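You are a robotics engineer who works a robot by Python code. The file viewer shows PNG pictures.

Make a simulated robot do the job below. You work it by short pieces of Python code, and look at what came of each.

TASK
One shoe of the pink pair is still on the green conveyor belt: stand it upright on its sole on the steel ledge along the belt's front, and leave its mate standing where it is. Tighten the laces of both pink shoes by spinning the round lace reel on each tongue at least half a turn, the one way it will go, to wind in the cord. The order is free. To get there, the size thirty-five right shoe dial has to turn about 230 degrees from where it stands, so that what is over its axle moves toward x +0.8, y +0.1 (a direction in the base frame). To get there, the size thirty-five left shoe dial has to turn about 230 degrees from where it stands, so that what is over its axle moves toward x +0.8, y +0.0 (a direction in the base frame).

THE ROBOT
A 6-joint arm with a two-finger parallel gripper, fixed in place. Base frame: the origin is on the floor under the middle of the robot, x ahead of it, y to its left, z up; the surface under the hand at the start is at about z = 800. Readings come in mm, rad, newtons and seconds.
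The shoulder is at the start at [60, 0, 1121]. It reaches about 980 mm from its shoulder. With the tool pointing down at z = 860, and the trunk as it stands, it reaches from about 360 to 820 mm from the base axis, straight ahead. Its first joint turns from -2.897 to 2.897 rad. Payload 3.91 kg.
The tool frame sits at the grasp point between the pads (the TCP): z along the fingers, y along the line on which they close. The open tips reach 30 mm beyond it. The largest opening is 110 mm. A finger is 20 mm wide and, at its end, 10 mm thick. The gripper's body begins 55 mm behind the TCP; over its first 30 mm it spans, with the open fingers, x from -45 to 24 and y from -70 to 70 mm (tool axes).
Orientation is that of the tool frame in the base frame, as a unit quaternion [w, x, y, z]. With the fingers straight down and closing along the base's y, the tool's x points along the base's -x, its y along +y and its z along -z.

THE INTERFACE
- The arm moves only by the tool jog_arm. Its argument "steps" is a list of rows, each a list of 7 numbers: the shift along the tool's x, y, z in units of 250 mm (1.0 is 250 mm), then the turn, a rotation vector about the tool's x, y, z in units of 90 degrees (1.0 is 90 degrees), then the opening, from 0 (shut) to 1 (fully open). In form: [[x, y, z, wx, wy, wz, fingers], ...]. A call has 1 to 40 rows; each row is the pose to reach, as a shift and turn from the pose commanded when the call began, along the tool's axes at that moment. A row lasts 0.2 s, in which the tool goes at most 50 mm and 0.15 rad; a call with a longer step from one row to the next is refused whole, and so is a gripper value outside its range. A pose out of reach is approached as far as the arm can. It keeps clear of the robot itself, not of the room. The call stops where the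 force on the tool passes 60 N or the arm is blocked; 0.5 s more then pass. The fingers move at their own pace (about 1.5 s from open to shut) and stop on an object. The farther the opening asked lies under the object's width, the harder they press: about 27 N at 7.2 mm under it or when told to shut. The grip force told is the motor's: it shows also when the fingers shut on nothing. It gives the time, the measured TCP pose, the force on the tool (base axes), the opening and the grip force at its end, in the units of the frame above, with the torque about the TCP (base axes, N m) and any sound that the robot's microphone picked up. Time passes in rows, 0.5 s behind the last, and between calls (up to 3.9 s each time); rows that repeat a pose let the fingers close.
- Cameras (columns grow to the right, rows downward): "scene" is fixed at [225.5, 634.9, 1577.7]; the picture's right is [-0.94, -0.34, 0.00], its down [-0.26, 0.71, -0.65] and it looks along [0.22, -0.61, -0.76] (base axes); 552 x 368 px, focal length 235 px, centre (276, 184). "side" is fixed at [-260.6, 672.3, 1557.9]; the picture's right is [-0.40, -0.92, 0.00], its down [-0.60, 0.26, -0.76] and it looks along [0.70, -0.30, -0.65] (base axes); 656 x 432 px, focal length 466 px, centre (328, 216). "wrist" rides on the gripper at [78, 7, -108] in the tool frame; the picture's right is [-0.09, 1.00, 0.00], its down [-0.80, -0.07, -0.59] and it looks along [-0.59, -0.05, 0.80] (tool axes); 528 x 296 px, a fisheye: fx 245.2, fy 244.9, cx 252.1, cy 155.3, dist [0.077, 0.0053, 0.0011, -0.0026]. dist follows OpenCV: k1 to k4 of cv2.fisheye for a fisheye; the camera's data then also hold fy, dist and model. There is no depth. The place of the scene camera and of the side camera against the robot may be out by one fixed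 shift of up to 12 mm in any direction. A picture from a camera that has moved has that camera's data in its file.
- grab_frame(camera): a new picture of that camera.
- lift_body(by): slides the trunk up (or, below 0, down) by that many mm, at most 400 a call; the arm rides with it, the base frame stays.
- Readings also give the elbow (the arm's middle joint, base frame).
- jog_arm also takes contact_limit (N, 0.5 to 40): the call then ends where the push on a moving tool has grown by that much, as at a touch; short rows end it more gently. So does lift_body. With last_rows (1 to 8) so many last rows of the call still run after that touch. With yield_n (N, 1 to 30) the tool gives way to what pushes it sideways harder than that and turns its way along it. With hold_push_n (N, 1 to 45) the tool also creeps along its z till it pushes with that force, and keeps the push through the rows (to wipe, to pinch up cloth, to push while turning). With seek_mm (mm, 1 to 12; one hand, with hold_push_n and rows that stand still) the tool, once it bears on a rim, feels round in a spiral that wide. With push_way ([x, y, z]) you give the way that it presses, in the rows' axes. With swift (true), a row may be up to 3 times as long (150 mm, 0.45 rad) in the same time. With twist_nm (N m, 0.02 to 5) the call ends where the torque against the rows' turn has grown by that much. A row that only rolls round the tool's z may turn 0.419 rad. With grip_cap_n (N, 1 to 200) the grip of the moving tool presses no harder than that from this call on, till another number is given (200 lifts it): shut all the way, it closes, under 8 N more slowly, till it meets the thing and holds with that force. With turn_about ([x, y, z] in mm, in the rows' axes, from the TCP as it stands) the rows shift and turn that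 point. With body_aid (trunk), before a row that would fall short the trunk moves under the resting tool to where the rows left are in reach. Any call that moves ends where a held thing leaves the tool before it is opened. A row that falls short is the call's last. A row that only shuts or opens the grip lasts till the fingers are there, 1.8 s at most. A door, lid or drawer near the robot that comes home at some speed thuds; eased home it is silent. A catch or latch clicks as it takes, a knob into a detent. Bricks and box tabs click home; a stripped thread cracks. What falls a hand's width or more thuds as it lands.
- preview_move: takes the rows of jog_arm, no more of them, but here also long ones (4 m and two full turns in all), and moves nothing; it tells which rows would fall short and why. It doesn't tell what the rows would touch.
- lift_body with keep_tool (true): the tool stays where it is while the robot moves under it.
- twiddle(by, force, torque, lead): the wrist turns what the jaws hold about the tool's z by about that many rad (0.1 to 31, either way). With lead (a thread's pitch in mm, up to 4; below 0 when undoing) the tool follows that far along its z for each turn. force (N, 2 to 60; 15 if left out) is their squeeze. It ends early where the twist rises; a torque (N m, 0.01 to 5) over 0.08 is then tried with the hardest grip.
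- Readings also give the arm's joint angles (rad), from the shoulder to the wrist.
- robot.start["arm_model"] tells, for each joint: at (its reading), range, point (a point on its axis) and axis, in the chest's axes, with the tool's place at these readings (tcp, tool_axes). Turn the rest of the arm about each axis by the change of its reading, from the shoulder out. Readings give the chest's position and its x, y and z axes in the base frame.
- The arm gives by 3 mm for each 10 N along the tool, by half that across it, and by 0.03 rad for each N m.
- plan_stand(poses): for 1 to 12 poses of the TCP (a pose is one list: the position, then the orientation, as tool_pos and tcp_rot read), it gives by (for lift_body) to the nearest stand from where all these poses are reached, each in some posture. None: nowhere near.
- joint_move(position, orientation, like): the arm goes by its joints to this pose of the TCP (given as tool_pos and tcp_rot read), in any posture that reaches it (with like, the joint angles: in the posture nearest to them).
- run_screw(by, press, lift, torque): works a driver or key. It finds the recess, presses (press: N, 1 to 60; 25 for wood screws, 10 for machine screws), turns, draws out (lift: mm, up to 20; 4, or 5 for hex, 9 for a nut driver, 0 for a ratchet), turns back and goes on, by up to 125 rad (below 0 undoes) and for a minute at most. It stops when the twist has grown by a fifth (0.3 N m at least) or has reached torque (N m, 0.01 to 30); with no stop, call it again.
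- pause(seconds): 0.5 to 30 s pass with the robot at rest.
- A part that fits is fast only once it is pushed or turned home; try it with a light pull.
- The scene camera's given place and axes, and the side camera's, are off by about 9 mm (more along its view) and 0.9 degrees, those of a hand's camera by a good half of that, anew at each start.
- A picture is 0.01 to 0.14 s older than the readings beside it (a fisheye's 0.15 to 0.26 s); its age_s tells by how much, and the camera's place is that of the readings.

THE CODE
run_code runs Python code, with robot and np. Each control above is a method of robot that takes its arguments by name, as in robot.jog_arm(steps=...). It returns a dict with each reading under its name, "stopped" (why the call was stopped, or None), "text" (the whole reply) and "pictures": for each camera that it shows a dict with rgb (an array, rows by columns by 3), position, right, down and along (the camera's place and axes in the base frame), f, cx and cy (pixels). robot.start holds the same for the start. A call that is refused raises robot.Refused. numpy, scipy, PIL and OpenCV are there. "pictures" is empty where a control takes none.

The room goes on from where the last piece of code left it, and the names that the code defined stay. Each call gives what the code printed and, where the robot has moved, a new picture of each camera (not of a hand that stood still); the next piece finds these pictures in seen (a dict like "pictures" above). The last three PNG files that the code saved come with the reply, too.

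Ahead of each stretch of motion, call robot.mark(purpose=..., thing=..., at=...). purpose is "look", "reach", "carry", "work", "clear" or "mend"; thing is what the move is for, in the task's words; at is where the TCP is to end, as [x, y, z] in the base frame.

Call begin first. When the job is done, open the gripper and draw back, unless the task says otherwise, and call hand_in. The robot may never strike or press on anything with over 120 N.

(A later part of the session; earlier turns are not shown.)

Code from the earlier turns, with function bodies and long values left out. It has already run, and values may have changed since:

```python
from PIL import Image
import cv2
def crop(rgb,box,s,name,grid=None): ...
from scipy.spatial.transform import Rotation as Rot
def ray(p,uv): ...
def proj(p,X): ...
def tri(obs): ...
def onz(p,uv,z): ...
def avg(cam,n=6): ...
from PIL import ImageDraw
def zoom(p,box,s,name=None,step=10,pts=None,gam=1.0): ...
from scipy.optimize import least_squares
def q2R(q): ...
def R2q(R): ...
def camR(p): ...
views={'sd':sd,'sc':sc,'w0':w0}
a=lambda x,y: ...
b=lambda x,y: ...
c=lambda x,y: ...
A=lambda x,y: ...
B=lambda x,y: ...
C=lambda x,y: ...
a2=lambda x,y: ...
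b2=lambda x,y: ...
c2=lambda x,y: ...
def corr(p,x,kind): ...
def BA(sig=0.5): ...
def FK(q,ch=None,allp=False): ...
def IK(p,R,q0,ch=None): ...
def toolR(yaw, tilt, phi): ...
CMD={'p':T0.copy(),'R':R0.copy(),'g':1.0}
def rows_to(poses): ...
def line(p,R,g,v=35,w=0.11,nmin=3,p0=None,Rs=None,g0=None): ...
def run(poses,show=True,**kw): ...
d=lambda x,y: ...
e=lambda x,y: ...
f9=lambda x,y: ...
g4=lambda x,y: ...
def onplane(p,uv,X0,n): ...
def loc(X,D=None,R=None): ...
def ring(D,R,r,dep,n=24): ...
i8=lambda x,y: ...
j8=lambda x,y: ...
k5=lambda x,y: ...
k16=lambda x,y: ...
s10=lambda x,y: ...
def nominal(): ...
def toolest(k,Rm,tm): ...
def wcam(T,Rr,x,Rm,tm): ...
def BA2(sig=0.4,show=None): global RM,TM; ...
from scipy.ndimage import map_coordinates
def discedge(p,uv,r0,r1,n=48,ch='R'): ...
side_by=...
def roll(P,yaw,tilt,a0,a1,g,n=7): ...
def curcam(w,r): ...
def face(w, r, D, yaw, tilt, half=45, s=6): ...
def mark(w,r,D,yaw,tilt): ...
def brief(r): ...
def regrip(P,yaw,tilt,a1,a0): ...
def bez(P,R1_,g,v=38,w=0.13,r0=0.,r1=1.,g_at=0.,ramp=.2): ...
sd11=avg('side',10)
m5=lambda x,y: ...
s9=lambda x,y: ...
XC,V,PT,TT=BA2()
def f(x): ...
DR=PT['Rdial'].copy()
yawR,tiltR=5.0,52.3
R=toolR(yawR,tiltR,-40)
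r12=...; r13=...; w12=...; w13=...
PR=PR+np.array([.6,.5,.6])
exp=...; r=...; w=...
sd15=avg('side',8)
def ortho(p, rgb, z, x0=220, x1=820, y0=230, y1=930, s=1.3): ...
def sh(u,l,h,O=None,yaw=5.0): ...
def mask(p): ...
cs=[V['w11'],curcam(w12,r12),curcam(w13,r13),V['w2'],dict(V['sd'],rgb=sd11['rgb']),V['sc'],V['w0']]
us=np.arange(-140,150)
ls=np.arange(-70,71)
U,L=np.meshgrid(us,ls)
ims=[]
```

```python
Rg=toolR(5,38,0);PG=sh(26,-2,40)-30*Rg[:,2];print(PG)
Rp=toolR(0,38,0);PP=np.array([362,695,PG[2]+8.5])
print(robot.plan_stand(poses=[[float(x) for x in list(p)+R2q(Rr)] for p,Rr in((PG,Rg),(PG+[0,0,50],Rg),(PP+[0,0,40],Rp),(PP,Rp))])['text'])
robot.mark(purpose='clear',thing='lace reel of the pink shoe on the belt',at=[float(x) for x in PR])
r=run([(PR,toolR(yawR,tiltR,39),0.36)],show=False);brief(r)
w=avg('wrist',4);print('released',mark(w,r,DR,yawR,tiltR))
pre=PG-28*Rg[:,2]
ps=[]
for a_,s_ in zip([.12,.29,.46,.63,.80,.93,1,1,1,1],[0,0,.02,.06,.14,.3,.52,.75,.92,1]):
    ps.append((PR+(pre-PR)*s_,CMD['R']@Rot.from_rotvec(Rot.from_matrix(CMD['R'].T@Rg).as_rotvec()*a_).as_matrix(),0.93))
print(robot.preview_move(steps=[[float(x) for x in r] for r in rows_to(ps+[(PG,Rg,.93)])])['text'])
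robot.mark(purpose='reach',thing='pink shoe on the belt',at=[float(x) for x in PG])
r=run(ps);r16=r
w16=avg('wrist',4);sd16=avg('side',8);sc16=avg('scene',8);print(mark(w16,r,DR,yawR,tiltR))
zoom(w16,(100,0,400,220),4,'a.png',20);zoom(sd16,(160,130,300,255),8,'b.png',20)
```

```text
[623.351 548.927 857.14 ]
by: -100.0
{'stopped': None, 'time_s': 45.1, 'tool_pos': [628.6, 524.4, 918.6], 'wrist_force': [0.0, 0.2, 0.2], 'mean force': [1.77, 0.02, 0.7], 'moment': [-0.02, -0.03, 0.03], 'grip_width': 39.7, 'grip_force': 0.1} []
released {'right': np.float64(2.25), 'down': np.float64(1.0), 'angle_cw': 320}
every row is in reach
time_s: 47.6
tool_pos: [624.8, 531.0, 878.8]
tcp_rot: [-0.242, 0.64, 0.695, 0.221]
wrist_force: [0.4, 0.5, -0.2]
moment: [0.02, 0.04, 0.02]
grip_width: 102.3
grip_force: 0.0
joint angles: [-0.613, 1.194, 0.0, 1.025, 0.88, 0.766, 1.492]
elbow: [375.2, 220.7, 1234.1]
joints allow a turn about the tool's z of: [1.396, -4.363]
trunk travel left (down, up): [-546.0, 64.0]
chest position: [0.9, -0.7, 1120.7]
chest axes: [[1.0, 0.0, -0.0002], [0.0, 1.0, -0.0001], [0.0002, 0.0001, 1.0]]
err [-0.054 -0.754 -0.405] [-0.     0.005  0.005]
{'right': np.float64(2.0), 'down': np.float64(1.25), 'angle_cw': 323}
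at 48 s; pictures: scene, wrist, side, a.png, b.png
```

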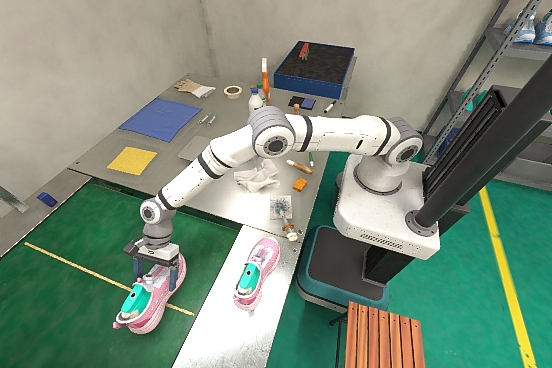

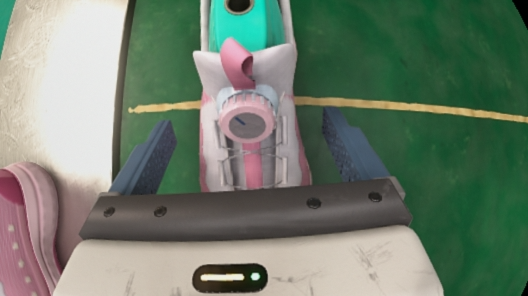

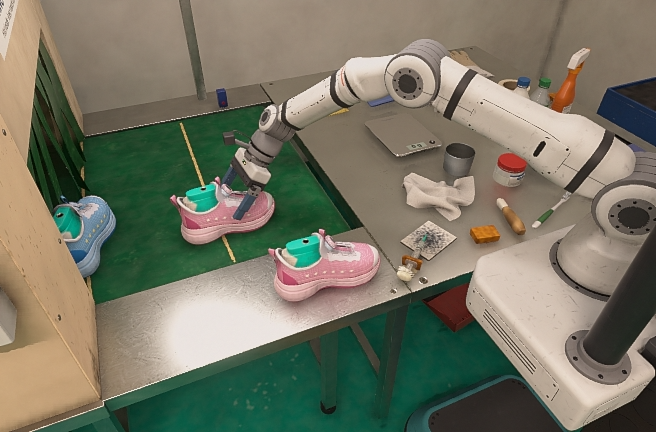

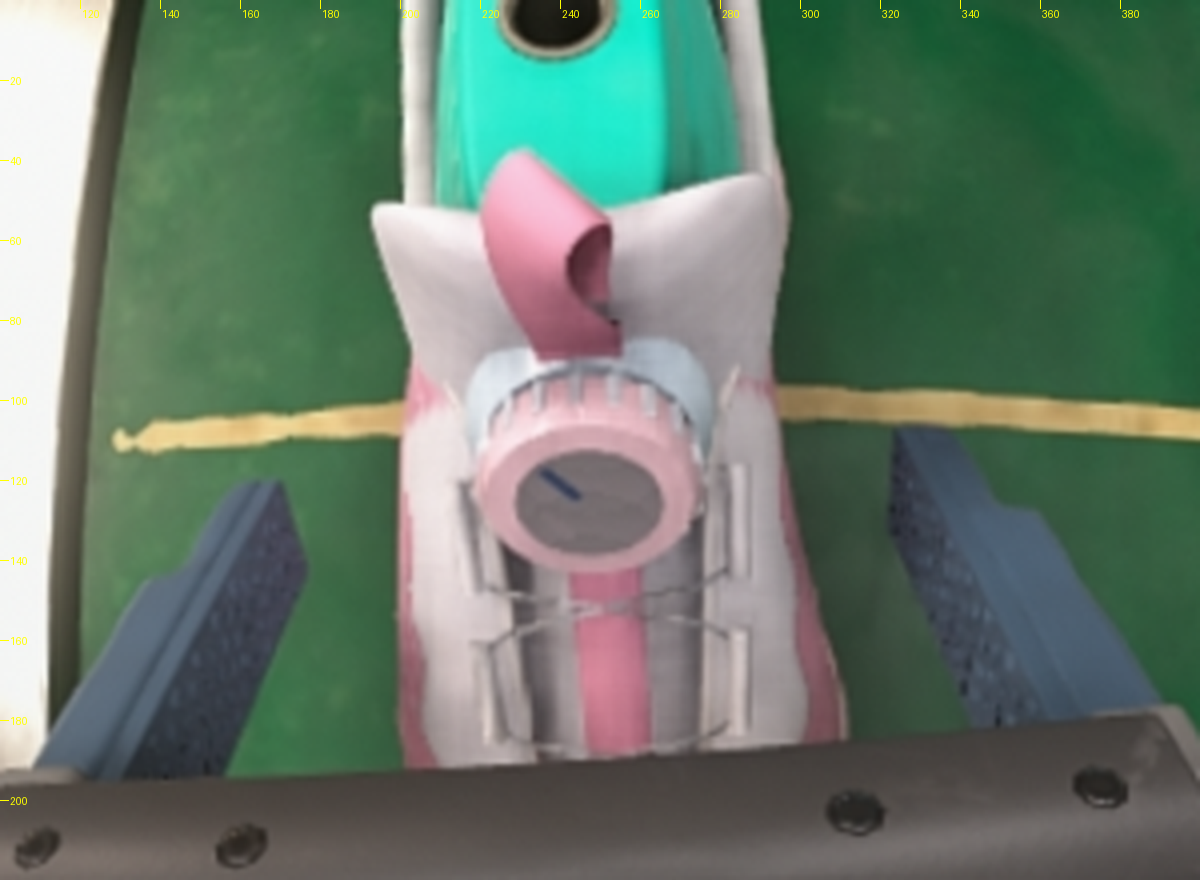

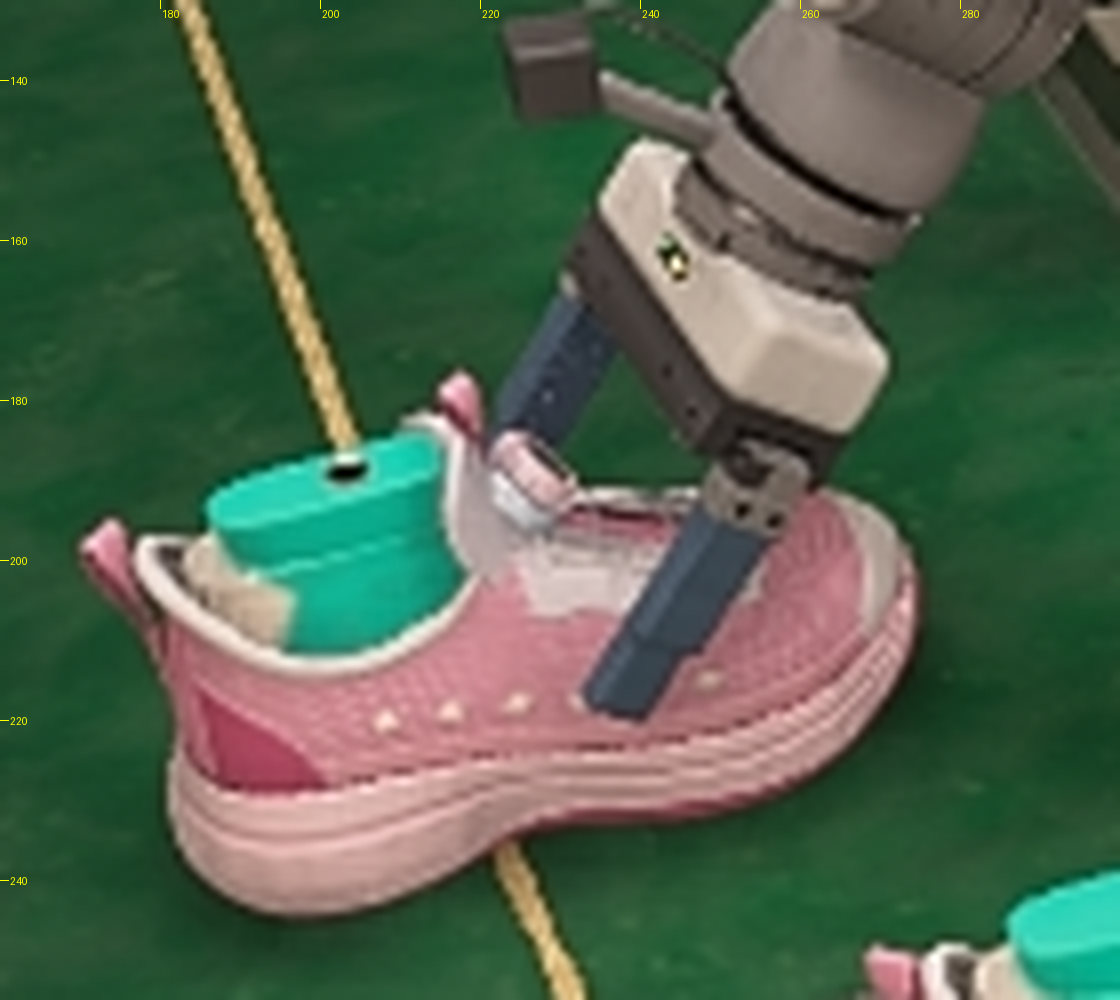

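```python
def pv(ps): return robot.preview_move(steps=[[float(x) for x in r] for r in rows_to(ps)])['text']
q=np.array(r16['joint angles'])
way=[(PG,Rg),(PG+[0,0,40],Rg),(np.array([520,660,905.]),toolR(3,38,0)),(PP+[0,0,35],Rp),(PP,Rp),(PP-110*Rp[:,2],Rp)]
for p,Rr in way:
    q,e=IK(p,Rr,q);print(p,q,e,robot.plan_stand(poses=[[float(x) for x in list(p)+R2q(Rr)]])['text'])
print(pv([(p,Rr,.6) for p,Rr in way]))
cw=curcam(w16,r16)
for uv in [(100+405/4,405/4),(100+778/4,390/4),(100+398/4,480/4),(100+790/4,470/4)]:
    X=onz(cw,uv,793.5+42)-sh(0,0,0);y=np.radians(5);print(X@[-np.sin(y),np.cos(y),0],X@[np.cos(y),np.sin(y),0])
```

```text
[623.351 548.927 857.14 ] [-0.637  1.261  0.     0.942  0.867  0.76   1.524] 0.0 by: -100.0
[623.351 548.927 897.14 ] [-0.637  1.191  0.     0.974  0.837  0.785  1.566] 0.0 by: 0.0
[520. 660. 905.] [-0.854  1.165  0.     1.005  0.818  0.627  1.777] 0.0 by: 0.0
[362.   695.   900.64] [-1.084  1.012  0.     1.358  1.064  0.335  1.707] 0.0 by: 0.0
[362.   695.   865.64] [-1.084  1.075  0.     1.338  1.18   0.317  1.586] 0.0 by: -100.0
[362.    627.277 952.322] [-1.03   0.809  0.     1.623  1.227  0.343  1.493] 0.0 by: 0.0
every row is in reach
32.12352830104258 -38.175134841255236
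28.636271254795055 33.94422186023247
17.36440489218148 -40.31556580754665
12.986133105982764 34.771104033687095
at 48 s; pictures: scene, wrist, side
```

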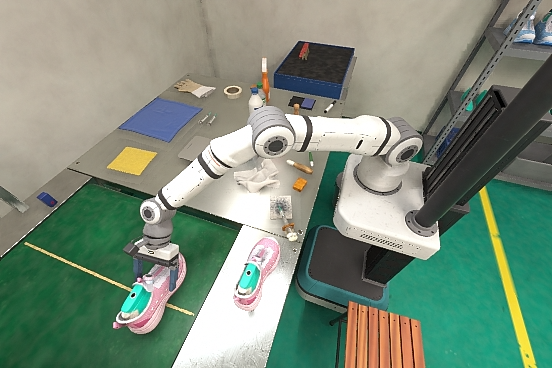

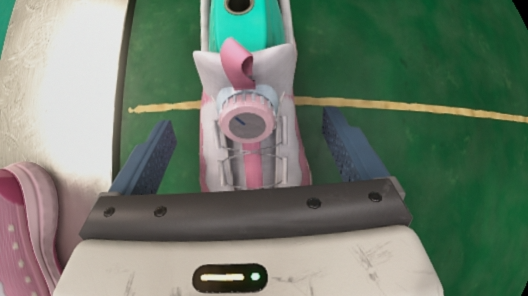

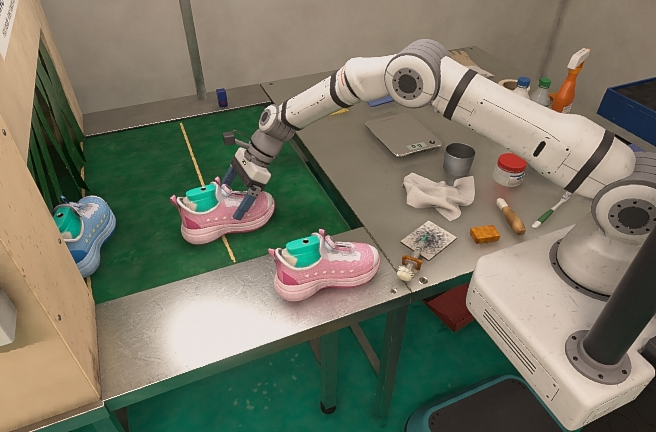

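```python
r=run(line(PG,Rg,0.93,v=8),show=False,contact_limit=5);brief(r)
if not r['stopped']:
    r=run([(PG,Rg,0.45)]*3,show=False,grip_cap_n=200);brief(r);print(r['chest position'])
r17=r;w17=avg('wrist',4);sd17=avg('side',8);sc17=avg('scene',8)
zoom(w17,(100,0,400,220),4,'a.png',20);zoom(sd17,(160,130,300,255),8,'b.png',20)
```

```text
{'stopped': None, 'time_s': 49.2, 'tool_pos': [623.2, 549.3, 856.5], 'wrist_force': [0.0, -0.4, 0.2], 'mean force': None, 'moment': [-0.03, 0.0, -0.03], 'grip_width': 102.3, 'grip_force': 0.2} []
{'stopped': None, 'time_s': 50.6, 'tool_pos': [623.0, 547.9, 856.6], 'wrist_force': [1.0, -0.5, 0.2], 'mean force': [0.75, -0.4, -0.03], 'moment': [0.07, -0.17, -0.18], 'grip_width': 73.2, 'grip_force': 26.8} []
[1.2, -0.7, 1120.7]
at 51 s; pictures: scene, wrist, side, a.png, b.png
```

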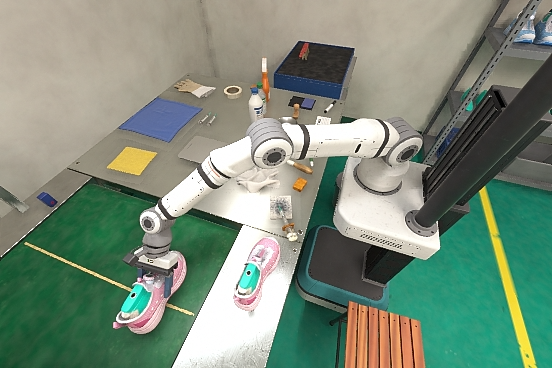

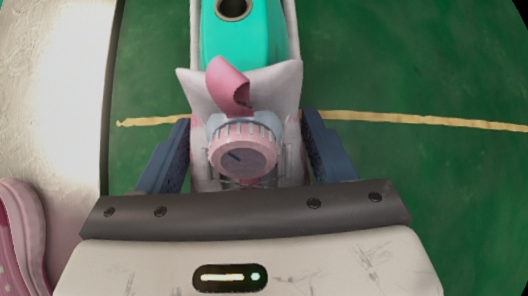

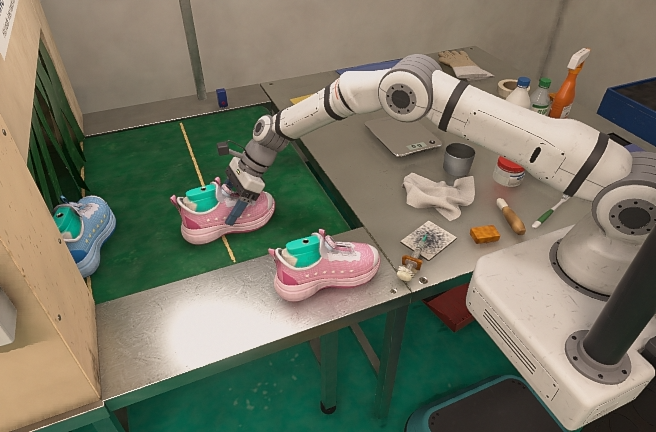

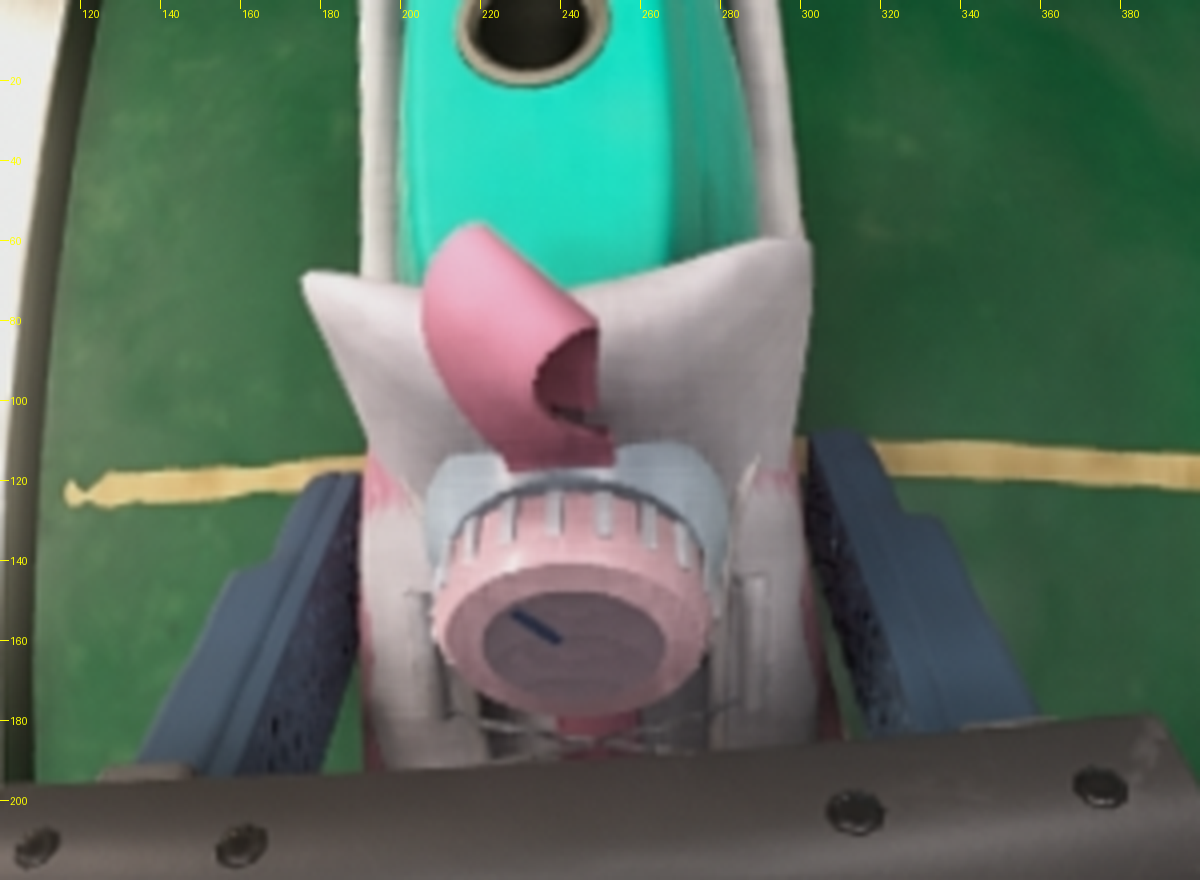

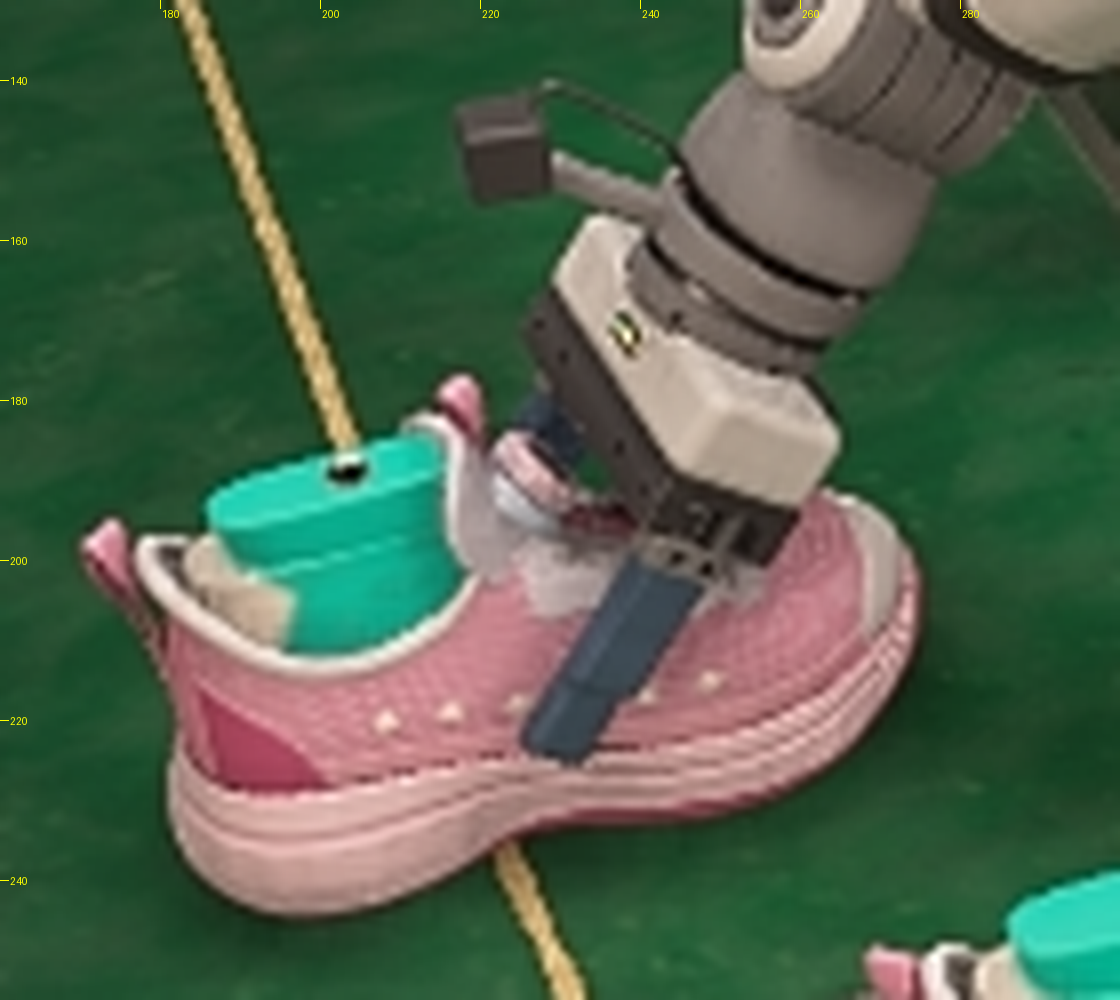

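```python
robot.mark(purpose='carry',thing='pink shoe from the belt to the steel ledge',at=[float(x) for x in PP])
r=run(line(PG+[-4,4,35],Rg,0.45,v=11),show=False);brief(r)
r18=r;w18=avg('wrist',4);sd18=avg('side',8)
side_by([zoom(w,(150,0,350,220),4,step=20) for w in(w17,w18)],'a.png');side_by([zoom(w,(160,130,290,255),6,step=20) for w in(sd17,sd18)],'b.png')
```

```text
{'stopped': None, 'time_s': 52.7, 'tool_pos': [619.0, 551.7, 892.4], 'wrist_force': [0.5, 0.0, -7.6], 'mean force': None, 'moment': [-0.11, -0.03, 0.02], 'grip_width': 73.3, 'grip_force': 27.1} []
at 53 s; pictures: scene, wrist, side, a.png, b.png
```

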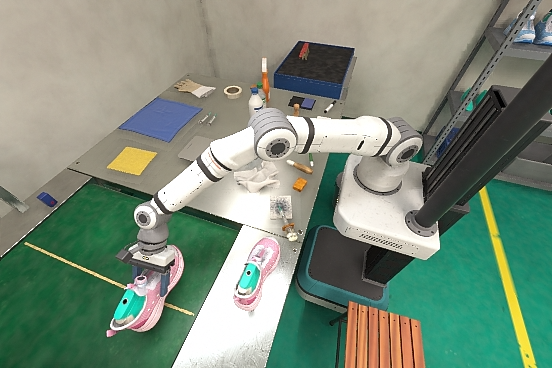

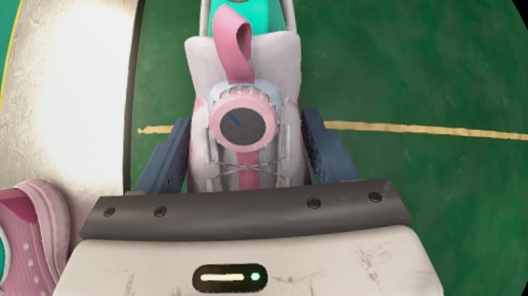

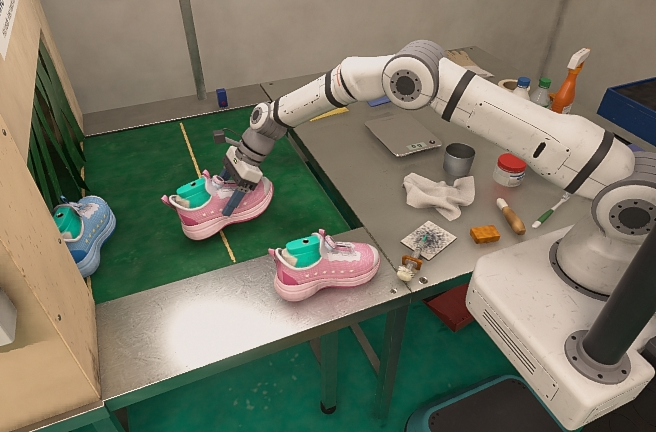

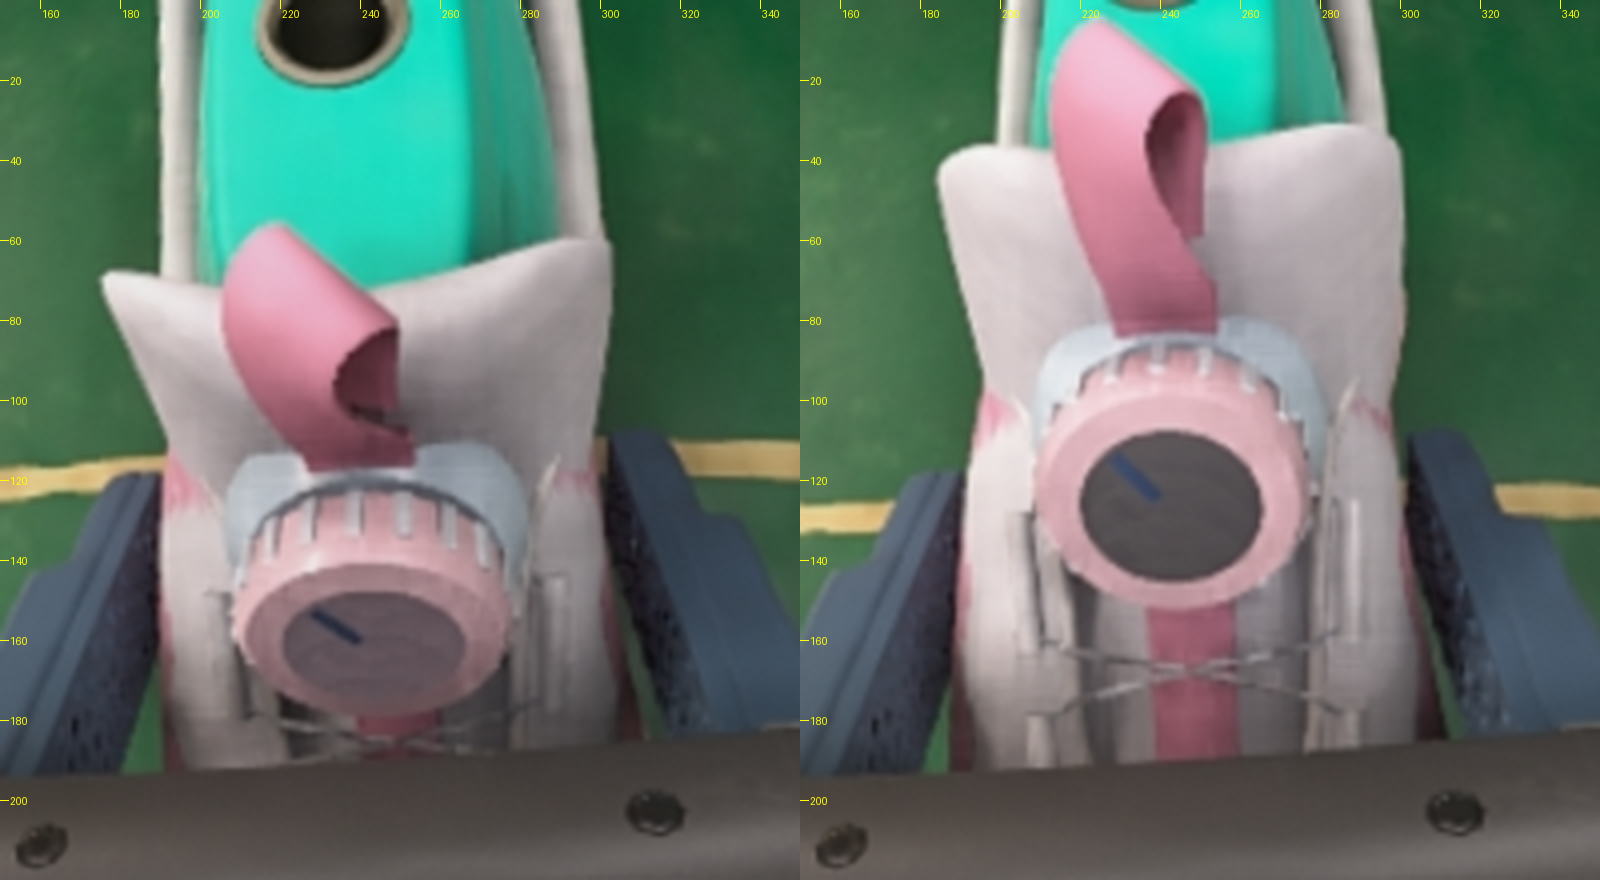

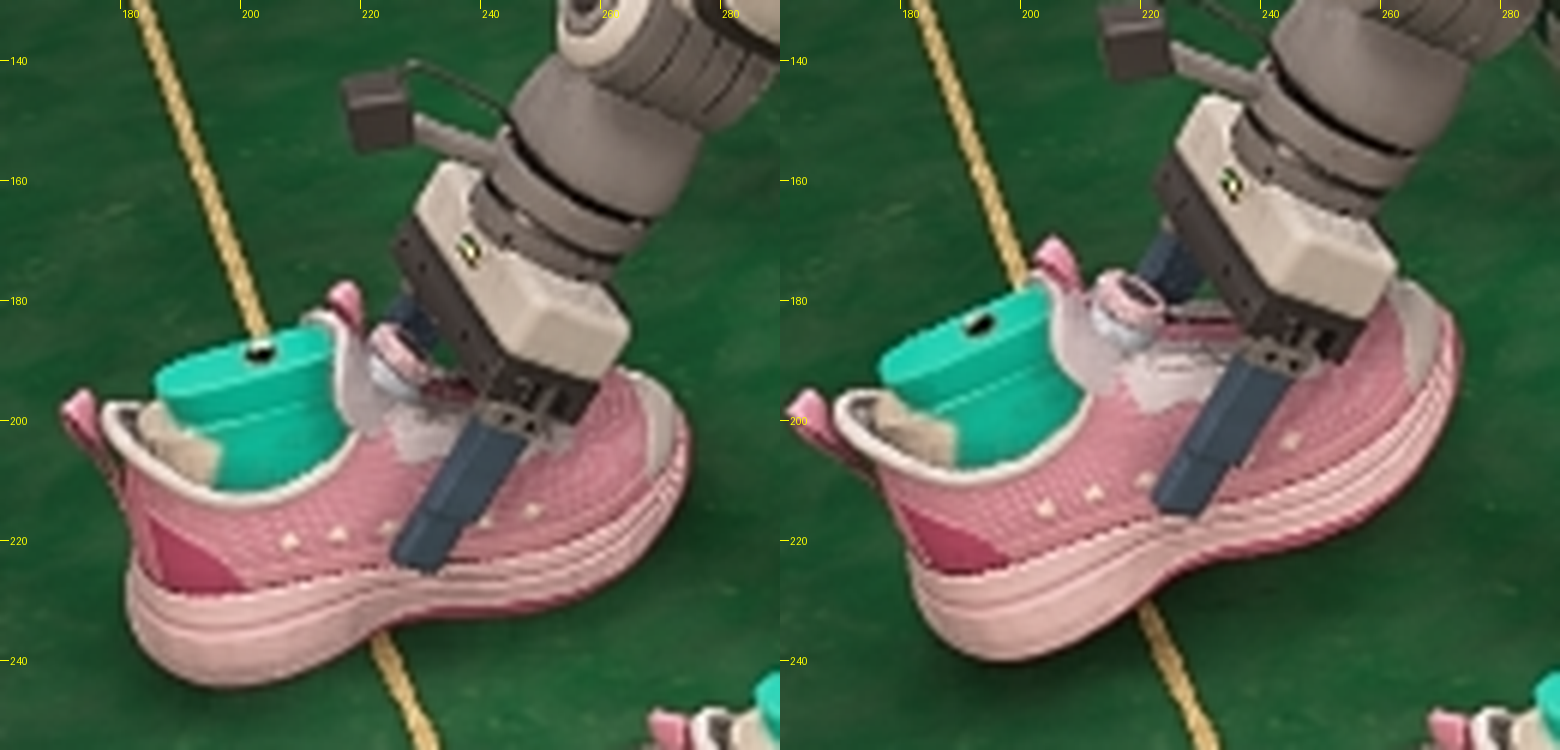

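```python
c17=curcam(w17,r17);c18=curcam(w18,r18)
names_=['Rhole','Rst0','Rst1','Rst5','Rheeltab','Rtab','Rdial']
X_=np.array([PT[n] for n in names_])
o17=np.array([(260,353),(290,541),(338,534),(532,511),(78,402),(346,290),(407,345)])/6+[160,130]
o18=(np.array([(981,323),(1046,510),(1094,493),(1292,440),(803,403),(1052,246),(1138,287)])-[780,0])/6+[160,130]
piv=sh(18,-2,42)
res=[]
for o,cw,uv in((o17,c17,(150+374/4,646/4)),(o18,c18,(150+372/4,506/4))):
    def tf(x,X): return Rot.from_rotvec(x[3:]).apply(X-piv)+piv+x[:3]
    def f(x): return np.r_[(proj(V['sd'],tf(x,X_))-o).ravel(),(proj(cw,tf(x,X_[-1]))[0]-uv)/3]
    s=least_squares(f,np.zeros(6));print(s.x[:3],np.degrees(s.x[3:]),np.std(s.fun));res.append(s.x)
    for u_,h_ in((-70,2),(60,0),(90,0),(110,2),(125,8)): print('   sole',u_,tf(s.x,sh(u_,0,h_)).round(0))
for cw,w,uv,r0_,r1_,x in((c17,w17,(150+374/4,646/4),10,26,res[0]),(c18,w18,(150+372/4,506/4),15,26,res[1])):
    ed=discedge(w,uv,r0_,r1_,ch='RG');D=tf(x,X_[-1])
    def f(x):
        Rq=toolR(x[0],x[1],0);L=np.array([Rq.T@(onplane(cw,u,D,Rq[:,2])-D) for u in ed]);return np.hypot(L[:,0]-x[2],L[:,1]-x[3])-x[4]
    s=least_squares(f,[5,48,0,0,8.5],loss='soft_l1',f_scale=.1);print(s.x)
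```

```text
[-4.396  3.102  0.551] [2.512 3.984 2.78 ] 0.3380684084758678
   sole -70 [629. 477. 792.]
   sole 60 [611. 606. 796.]
   sole 90 [607. 636. 798.]
   sole 110 [605. 655. 801.]
   sole 125 [603. 670. 808.]
[-6.743  4.301 32.772] [-10.319   2.105   0.485] 0.35108906054056205
   sole -70 [625. 470. 844.]
   sole 60 [612. 597. 820.]
   sole 90 [609. 627. 814.]
   sole 110 [607. 647. 813.]
   sole 125 [606. 663. 816.]
[ 2.772 48.925  0.058  0.094  8.481]
[ 2.527 41.319  0.487  0.146  8.72 ]
at 53 s; pictures: none, as the robot has not moved
```

```python
pt=Rg.T@(piv-PG);Rp=toolR(1,44,0);PP=np.array([362,703,844.])-Rp@pt;print(pt,PP)
ab=PP+[0,5,24]
ps=bez([[605,580,940],[545,712,925],[362,ab[1],940],ab],Rp,0.45,v=26,r1=.8,ramp=.25)
q=np.array(r18['joint angles'])
for p,Rr,g in ps[::2]+ps[-1:]:
    q,e=IK(p,Rr,q);print(p.round(0),q,e)
t=pv(ps+[(PP-[0,0,5],Rp,.45)]);print(t)
if 'every row' in t:
    robot.mark(purpose='carry',thing='pink shoe from the belt to the steel ledge',at=[float(x) for x in PP])
    r=run(ps);r19=r
    w19=avg('wrist',4);sd19=avg('side',8)
    side_by([zoom(w,(150,0,350,220),3,step=20) for w in(w18,w19)],'a.png');zoom(sd19,(80,170,400,400),4,'b.png',step=20)
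```

```text
[-5.073 -0.    23.499] [362.221 690.327 864.427]
[619. 554. 894.] [-0.646  1.193  0.     0.977  0.843  0.775  1.567] 0.0
[611. 569. 908.] [-0.669  1.176  0.     0.975  0.841  0.769  1.6  ] 0.0
[586. 603. 921.] [-0.725  1.16   0.     0.978  0.851  0.735  1.652] 0.0
[551. 636. 927.] [-0.792  1.137  0.     1.018  0.889  0.671  1.675] 0.0
[510. 663. 928.] [-0.859  1.104  0.     1.093  0.958  0.591  1.66 ] 0.0
[464. 681. 927.] [-0.927  1.065  0.     1.19   1.071  0.505  1.598] 0.0
[417. 692. 921.] [-0.994  1.029  0.     1.298  1.25   0.422  1.467] 0.0
[375. 696. 908.] [-1.051  1.012  0.     1.382  1.427  0.368  1.32 ] 0.0
[362. 695. 891.] [-1.069  1.029  0.     1.404  1.539  0.352  1.214] 0.0
[362. 695. 888.] [-1.069  1.034  0.     1.402  1.549  0.352  1.203] 0.0
every row is in reach
time_s: 56.5
tool_pos: [362.0, 695.4, 889.6]
tcp_rot: [-0.265, 0.652, 0.661, 0.26]
wrist_force: [0.1, -0.1, -6.7]
moment: [-0.14, 0.0, 0.0]
grip_width: 73.3
grip_force: 27.0
joint angles: [-1.068, 1.026, 0.0, 1.41, 1.534, 0.351, 1.22]
elbow: [232.4, 320.4, 1296.5]
joints allow a turn about the tool's z of: [1.745, -4.189]
trunk travel left (down, up): [-546.0, 64.0]
chest position: [0.6, -0.8, 1121.9]
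chest axes: [[1.0, 0.0, -0.0005], [0.0, 1.0, -0.0007], [0.0005, 0.0007, 1.0]]
err [-0.221  0.073  1.173] [-0.001 -0.007  0.003]
at 56 s; pictures: scene, wrist, side, a.png, b.png
```

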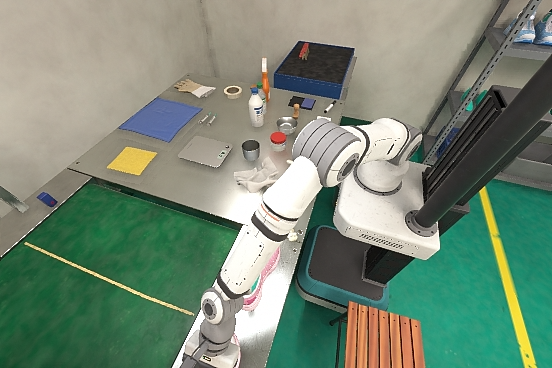

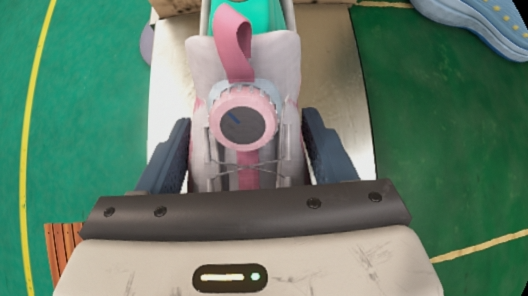

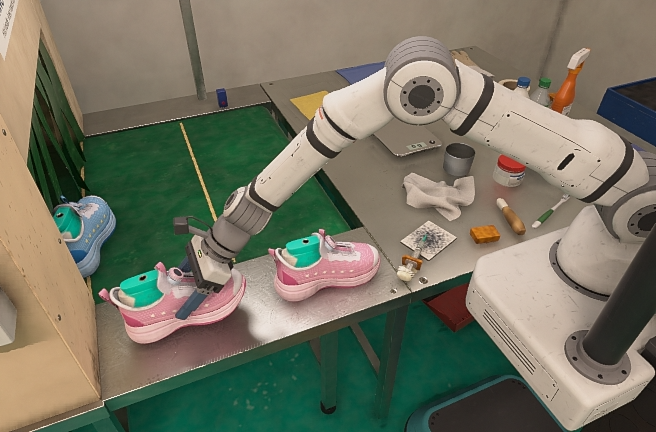

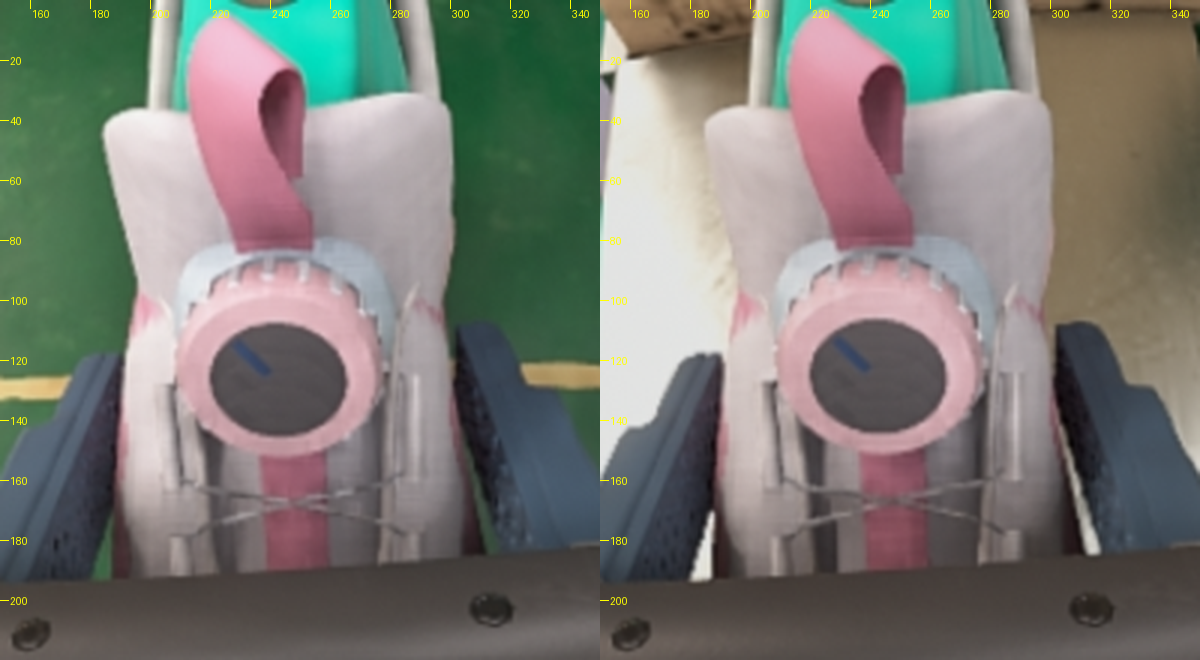

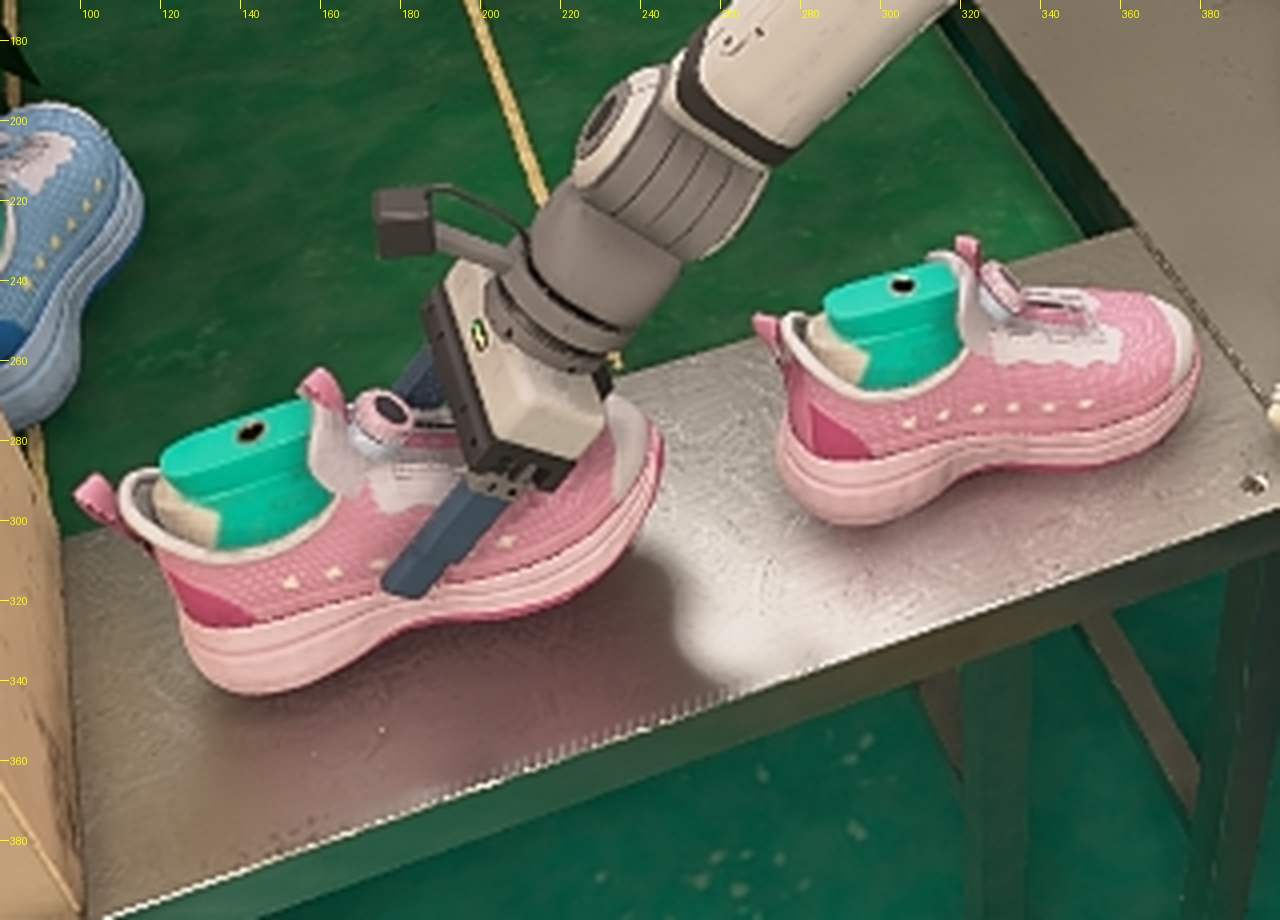

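```python
ps=[(PP+[0,dy,dz],Rp,.45) for dy,dz in((5,20),(5,15),(4.5,11),(3,7.5),(2,5),(1,3),(0.5,1.5),(0,0),(0,-1.2),(0,-2.4),(0,-3.6),(0,-4.8))]
r=run(ps,contact_limit=7);r20=r
w20=avg('wrist',4);sd20=avg('side',8)
side_by([zoom(w,(150,0,350,220),3,step=20) for w in(w19,w20)],'a.png');zoom(sd20,(80,220,280,380),6,'b.png',step=20)
```

```text
time_s: 59.4
tool_pos: [362.7, 688.6, 865.1]
tcp_rot: [-0.268, 0.65, 0.66, 0.265]
wrist_force: [-0.3, -1.1, -4.2]
moment: [-0.01, 0.07, -0.01]
grip_width: 73.3
grip_force: 26.8
joint angles: [-1.063, 1.066, 0.0, 1.417, 1.684, 0.36, 1.056]
elbow: [241.8, 322.6, 1278.5]
joints allow a turn about the tool's z of: [1.92, -4.014]
trunk travel left (down, up): [-547.0, 63.0]
chest position: [0.4, -1.1, 1121.8]
chest axes: [[1.0, 0.0, -0.0003], [0.0, 1.0, -0.0004], [0.0003, 0.0004, 1.0]]
stopped in row 12: the force on the tool changed by as much as was asked; the commanded pose now lies on the row's line, as far along as the tool got
err [ 0.479 -1.727  5.473] [-0.003  0.005  0.001]
at 59 s; pictures: scene, wrist, side, a.png, b.png
```

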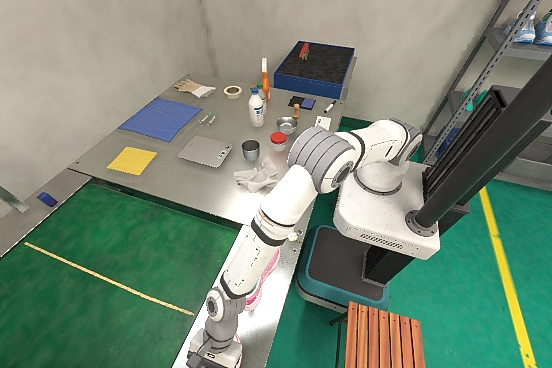

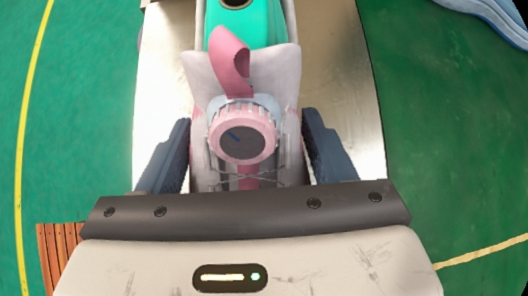

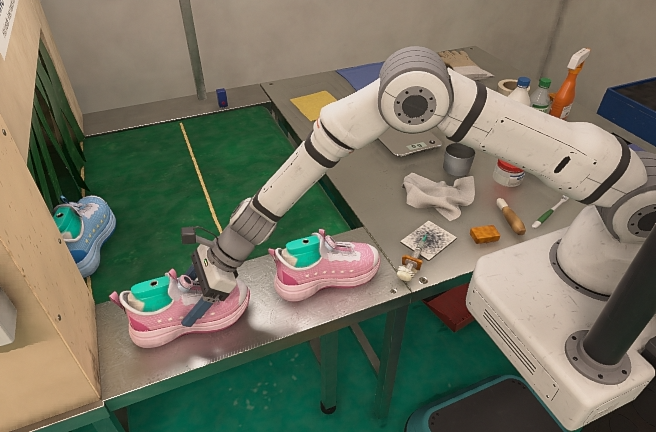

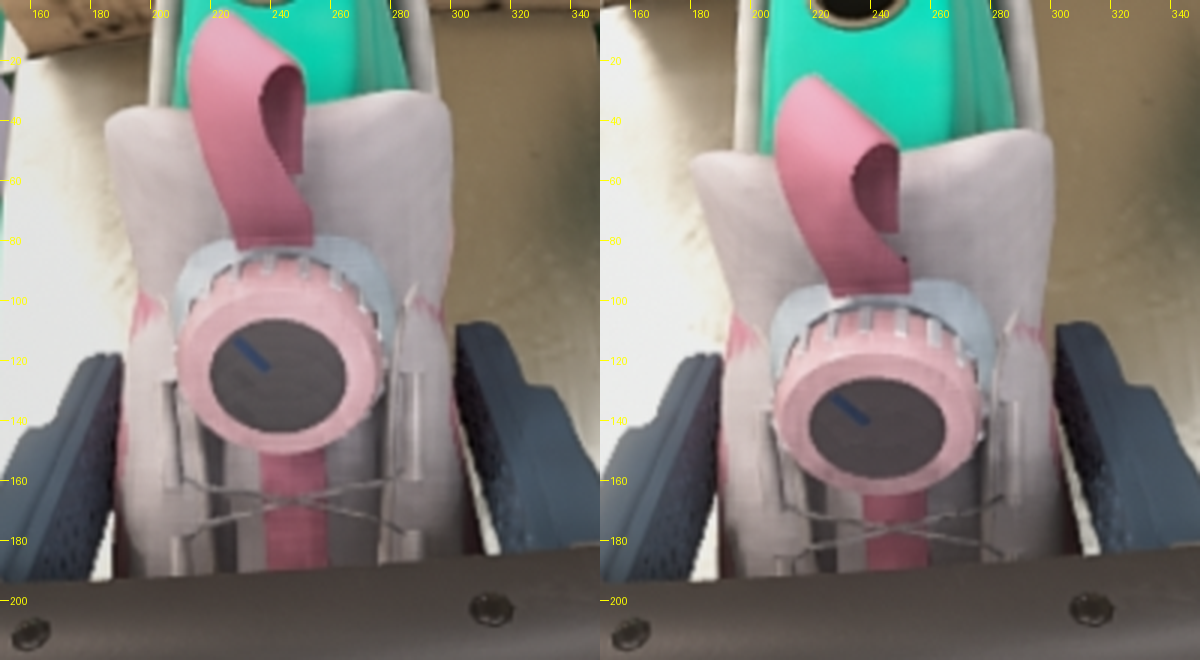

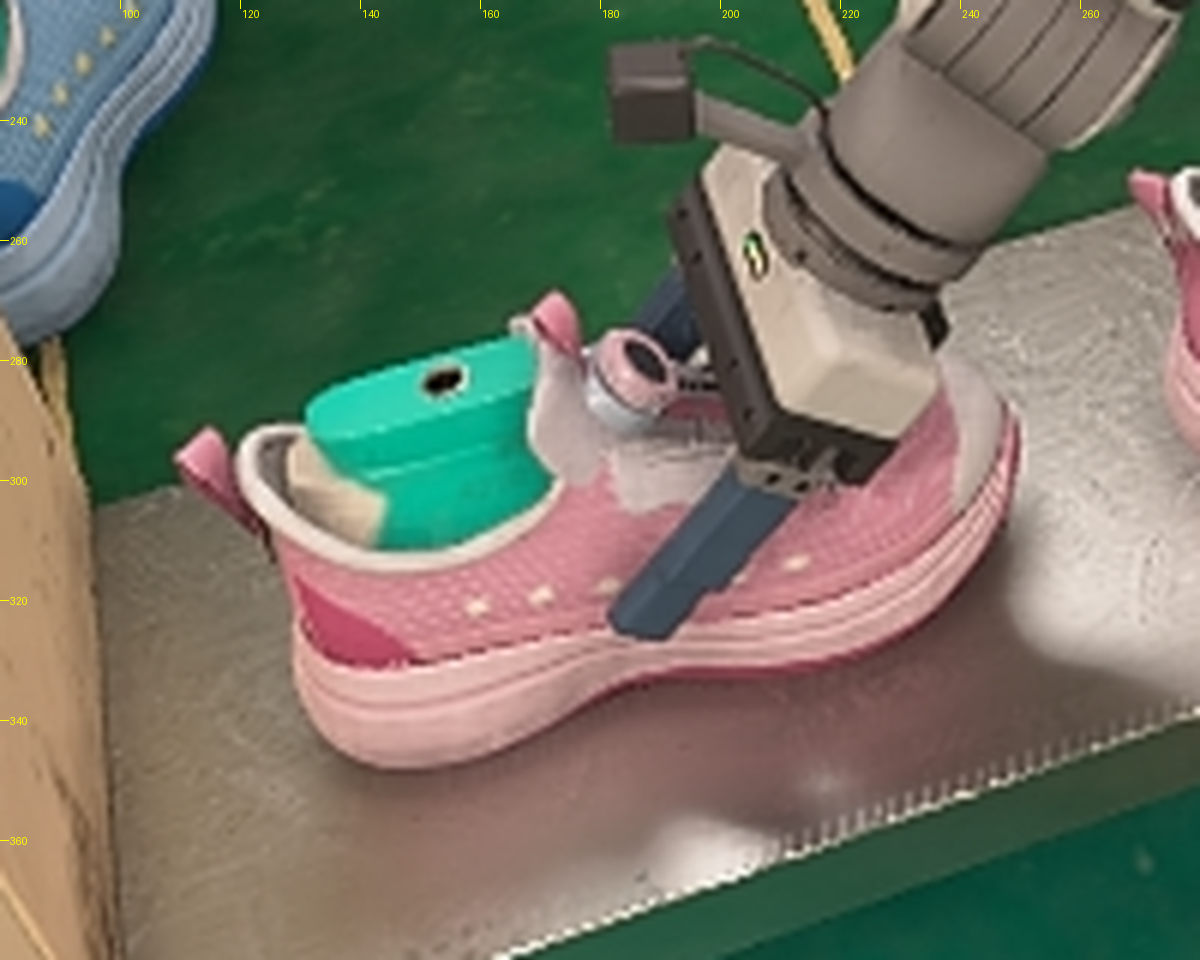

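```python
p0=CMD['p'].copy();Rc=CMD['R'].copy();end=p0+[0,-70,175]
robot.mark(purpose='clear',thing='pink shoe on the steel ledge',at=[float(x) for x in end])
r=run([(p0,Rc,1.0)],show=False);brief(r)
if r['grip_width']>100:
    ps=bez([p0+[0,-25,45],end],Rc,1.0,v=32);print(pv(ps));r=run(ps)
r21=r;w21=avg('wrist',6);sd21=avg('side',10);sc21=avg('scene',8)
zoom(w21,(130,0,380,200),5,'a.png',step=20);zoom(sd21,(40,170,440,410),3,'b.png',step=20)
df=np.abs(cv2.GaussianBlur(sd21['rgb'],(3,3),0).astype(int)-cv2.GaussianBlur(views['sd']['rgb'],(3,3),0)).max(2)
Image.fromarray(np.clip(df*3,0,255).astype(np.uint8)).resize((1312,864)).save('c.png')
```

```text
{'stopped': None, 'time_s': 60.4, 'tool_pos': [362.8, 688.8, 864.9], 'wrist_force': [-1.6, -0.5, -0.7], 'mean force': [-0.03, -0.2, -1.04], 'moment': [0.02, 0.01, 0.02], 'grip_width': 110.2, 'grip_force': 0.1} []
every row is in reach
time_s: 62.5
tool_pos: [361.0, 621.2, 1041.5]
tcp_rot: [-0.268, 0.651, 0.66, 0.264]
wrist_force: [-0.6, -0.4, 0.7]
moment: [0.0, -0.01, -0.03]
grip_width: 110.2
grip_force: 0.1
joint angles: [-1.005, 0.653, 0.0, 1.681, 1.276, 0.412, 1.449]
elbow: [208.0, 230.3, 1414.4]
joints allow a turn about the tool's z of: [1.571, -4.363]
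trunk travel left (down, up): [-547.0, 63.0]
chest position: [1.0, -0.2, 1120.6]
chest axes: [[1.0, 0.0, -0.0001], [0.0, 1.0, -0.0001], [0.0001, 0.0001, 1.0]]
err [-1.7  2.6  1.4] [ 0.001 -0.002  0.002]
at 63 s; pictures: scene, wrist, side, a.png, b.png, c.png
```

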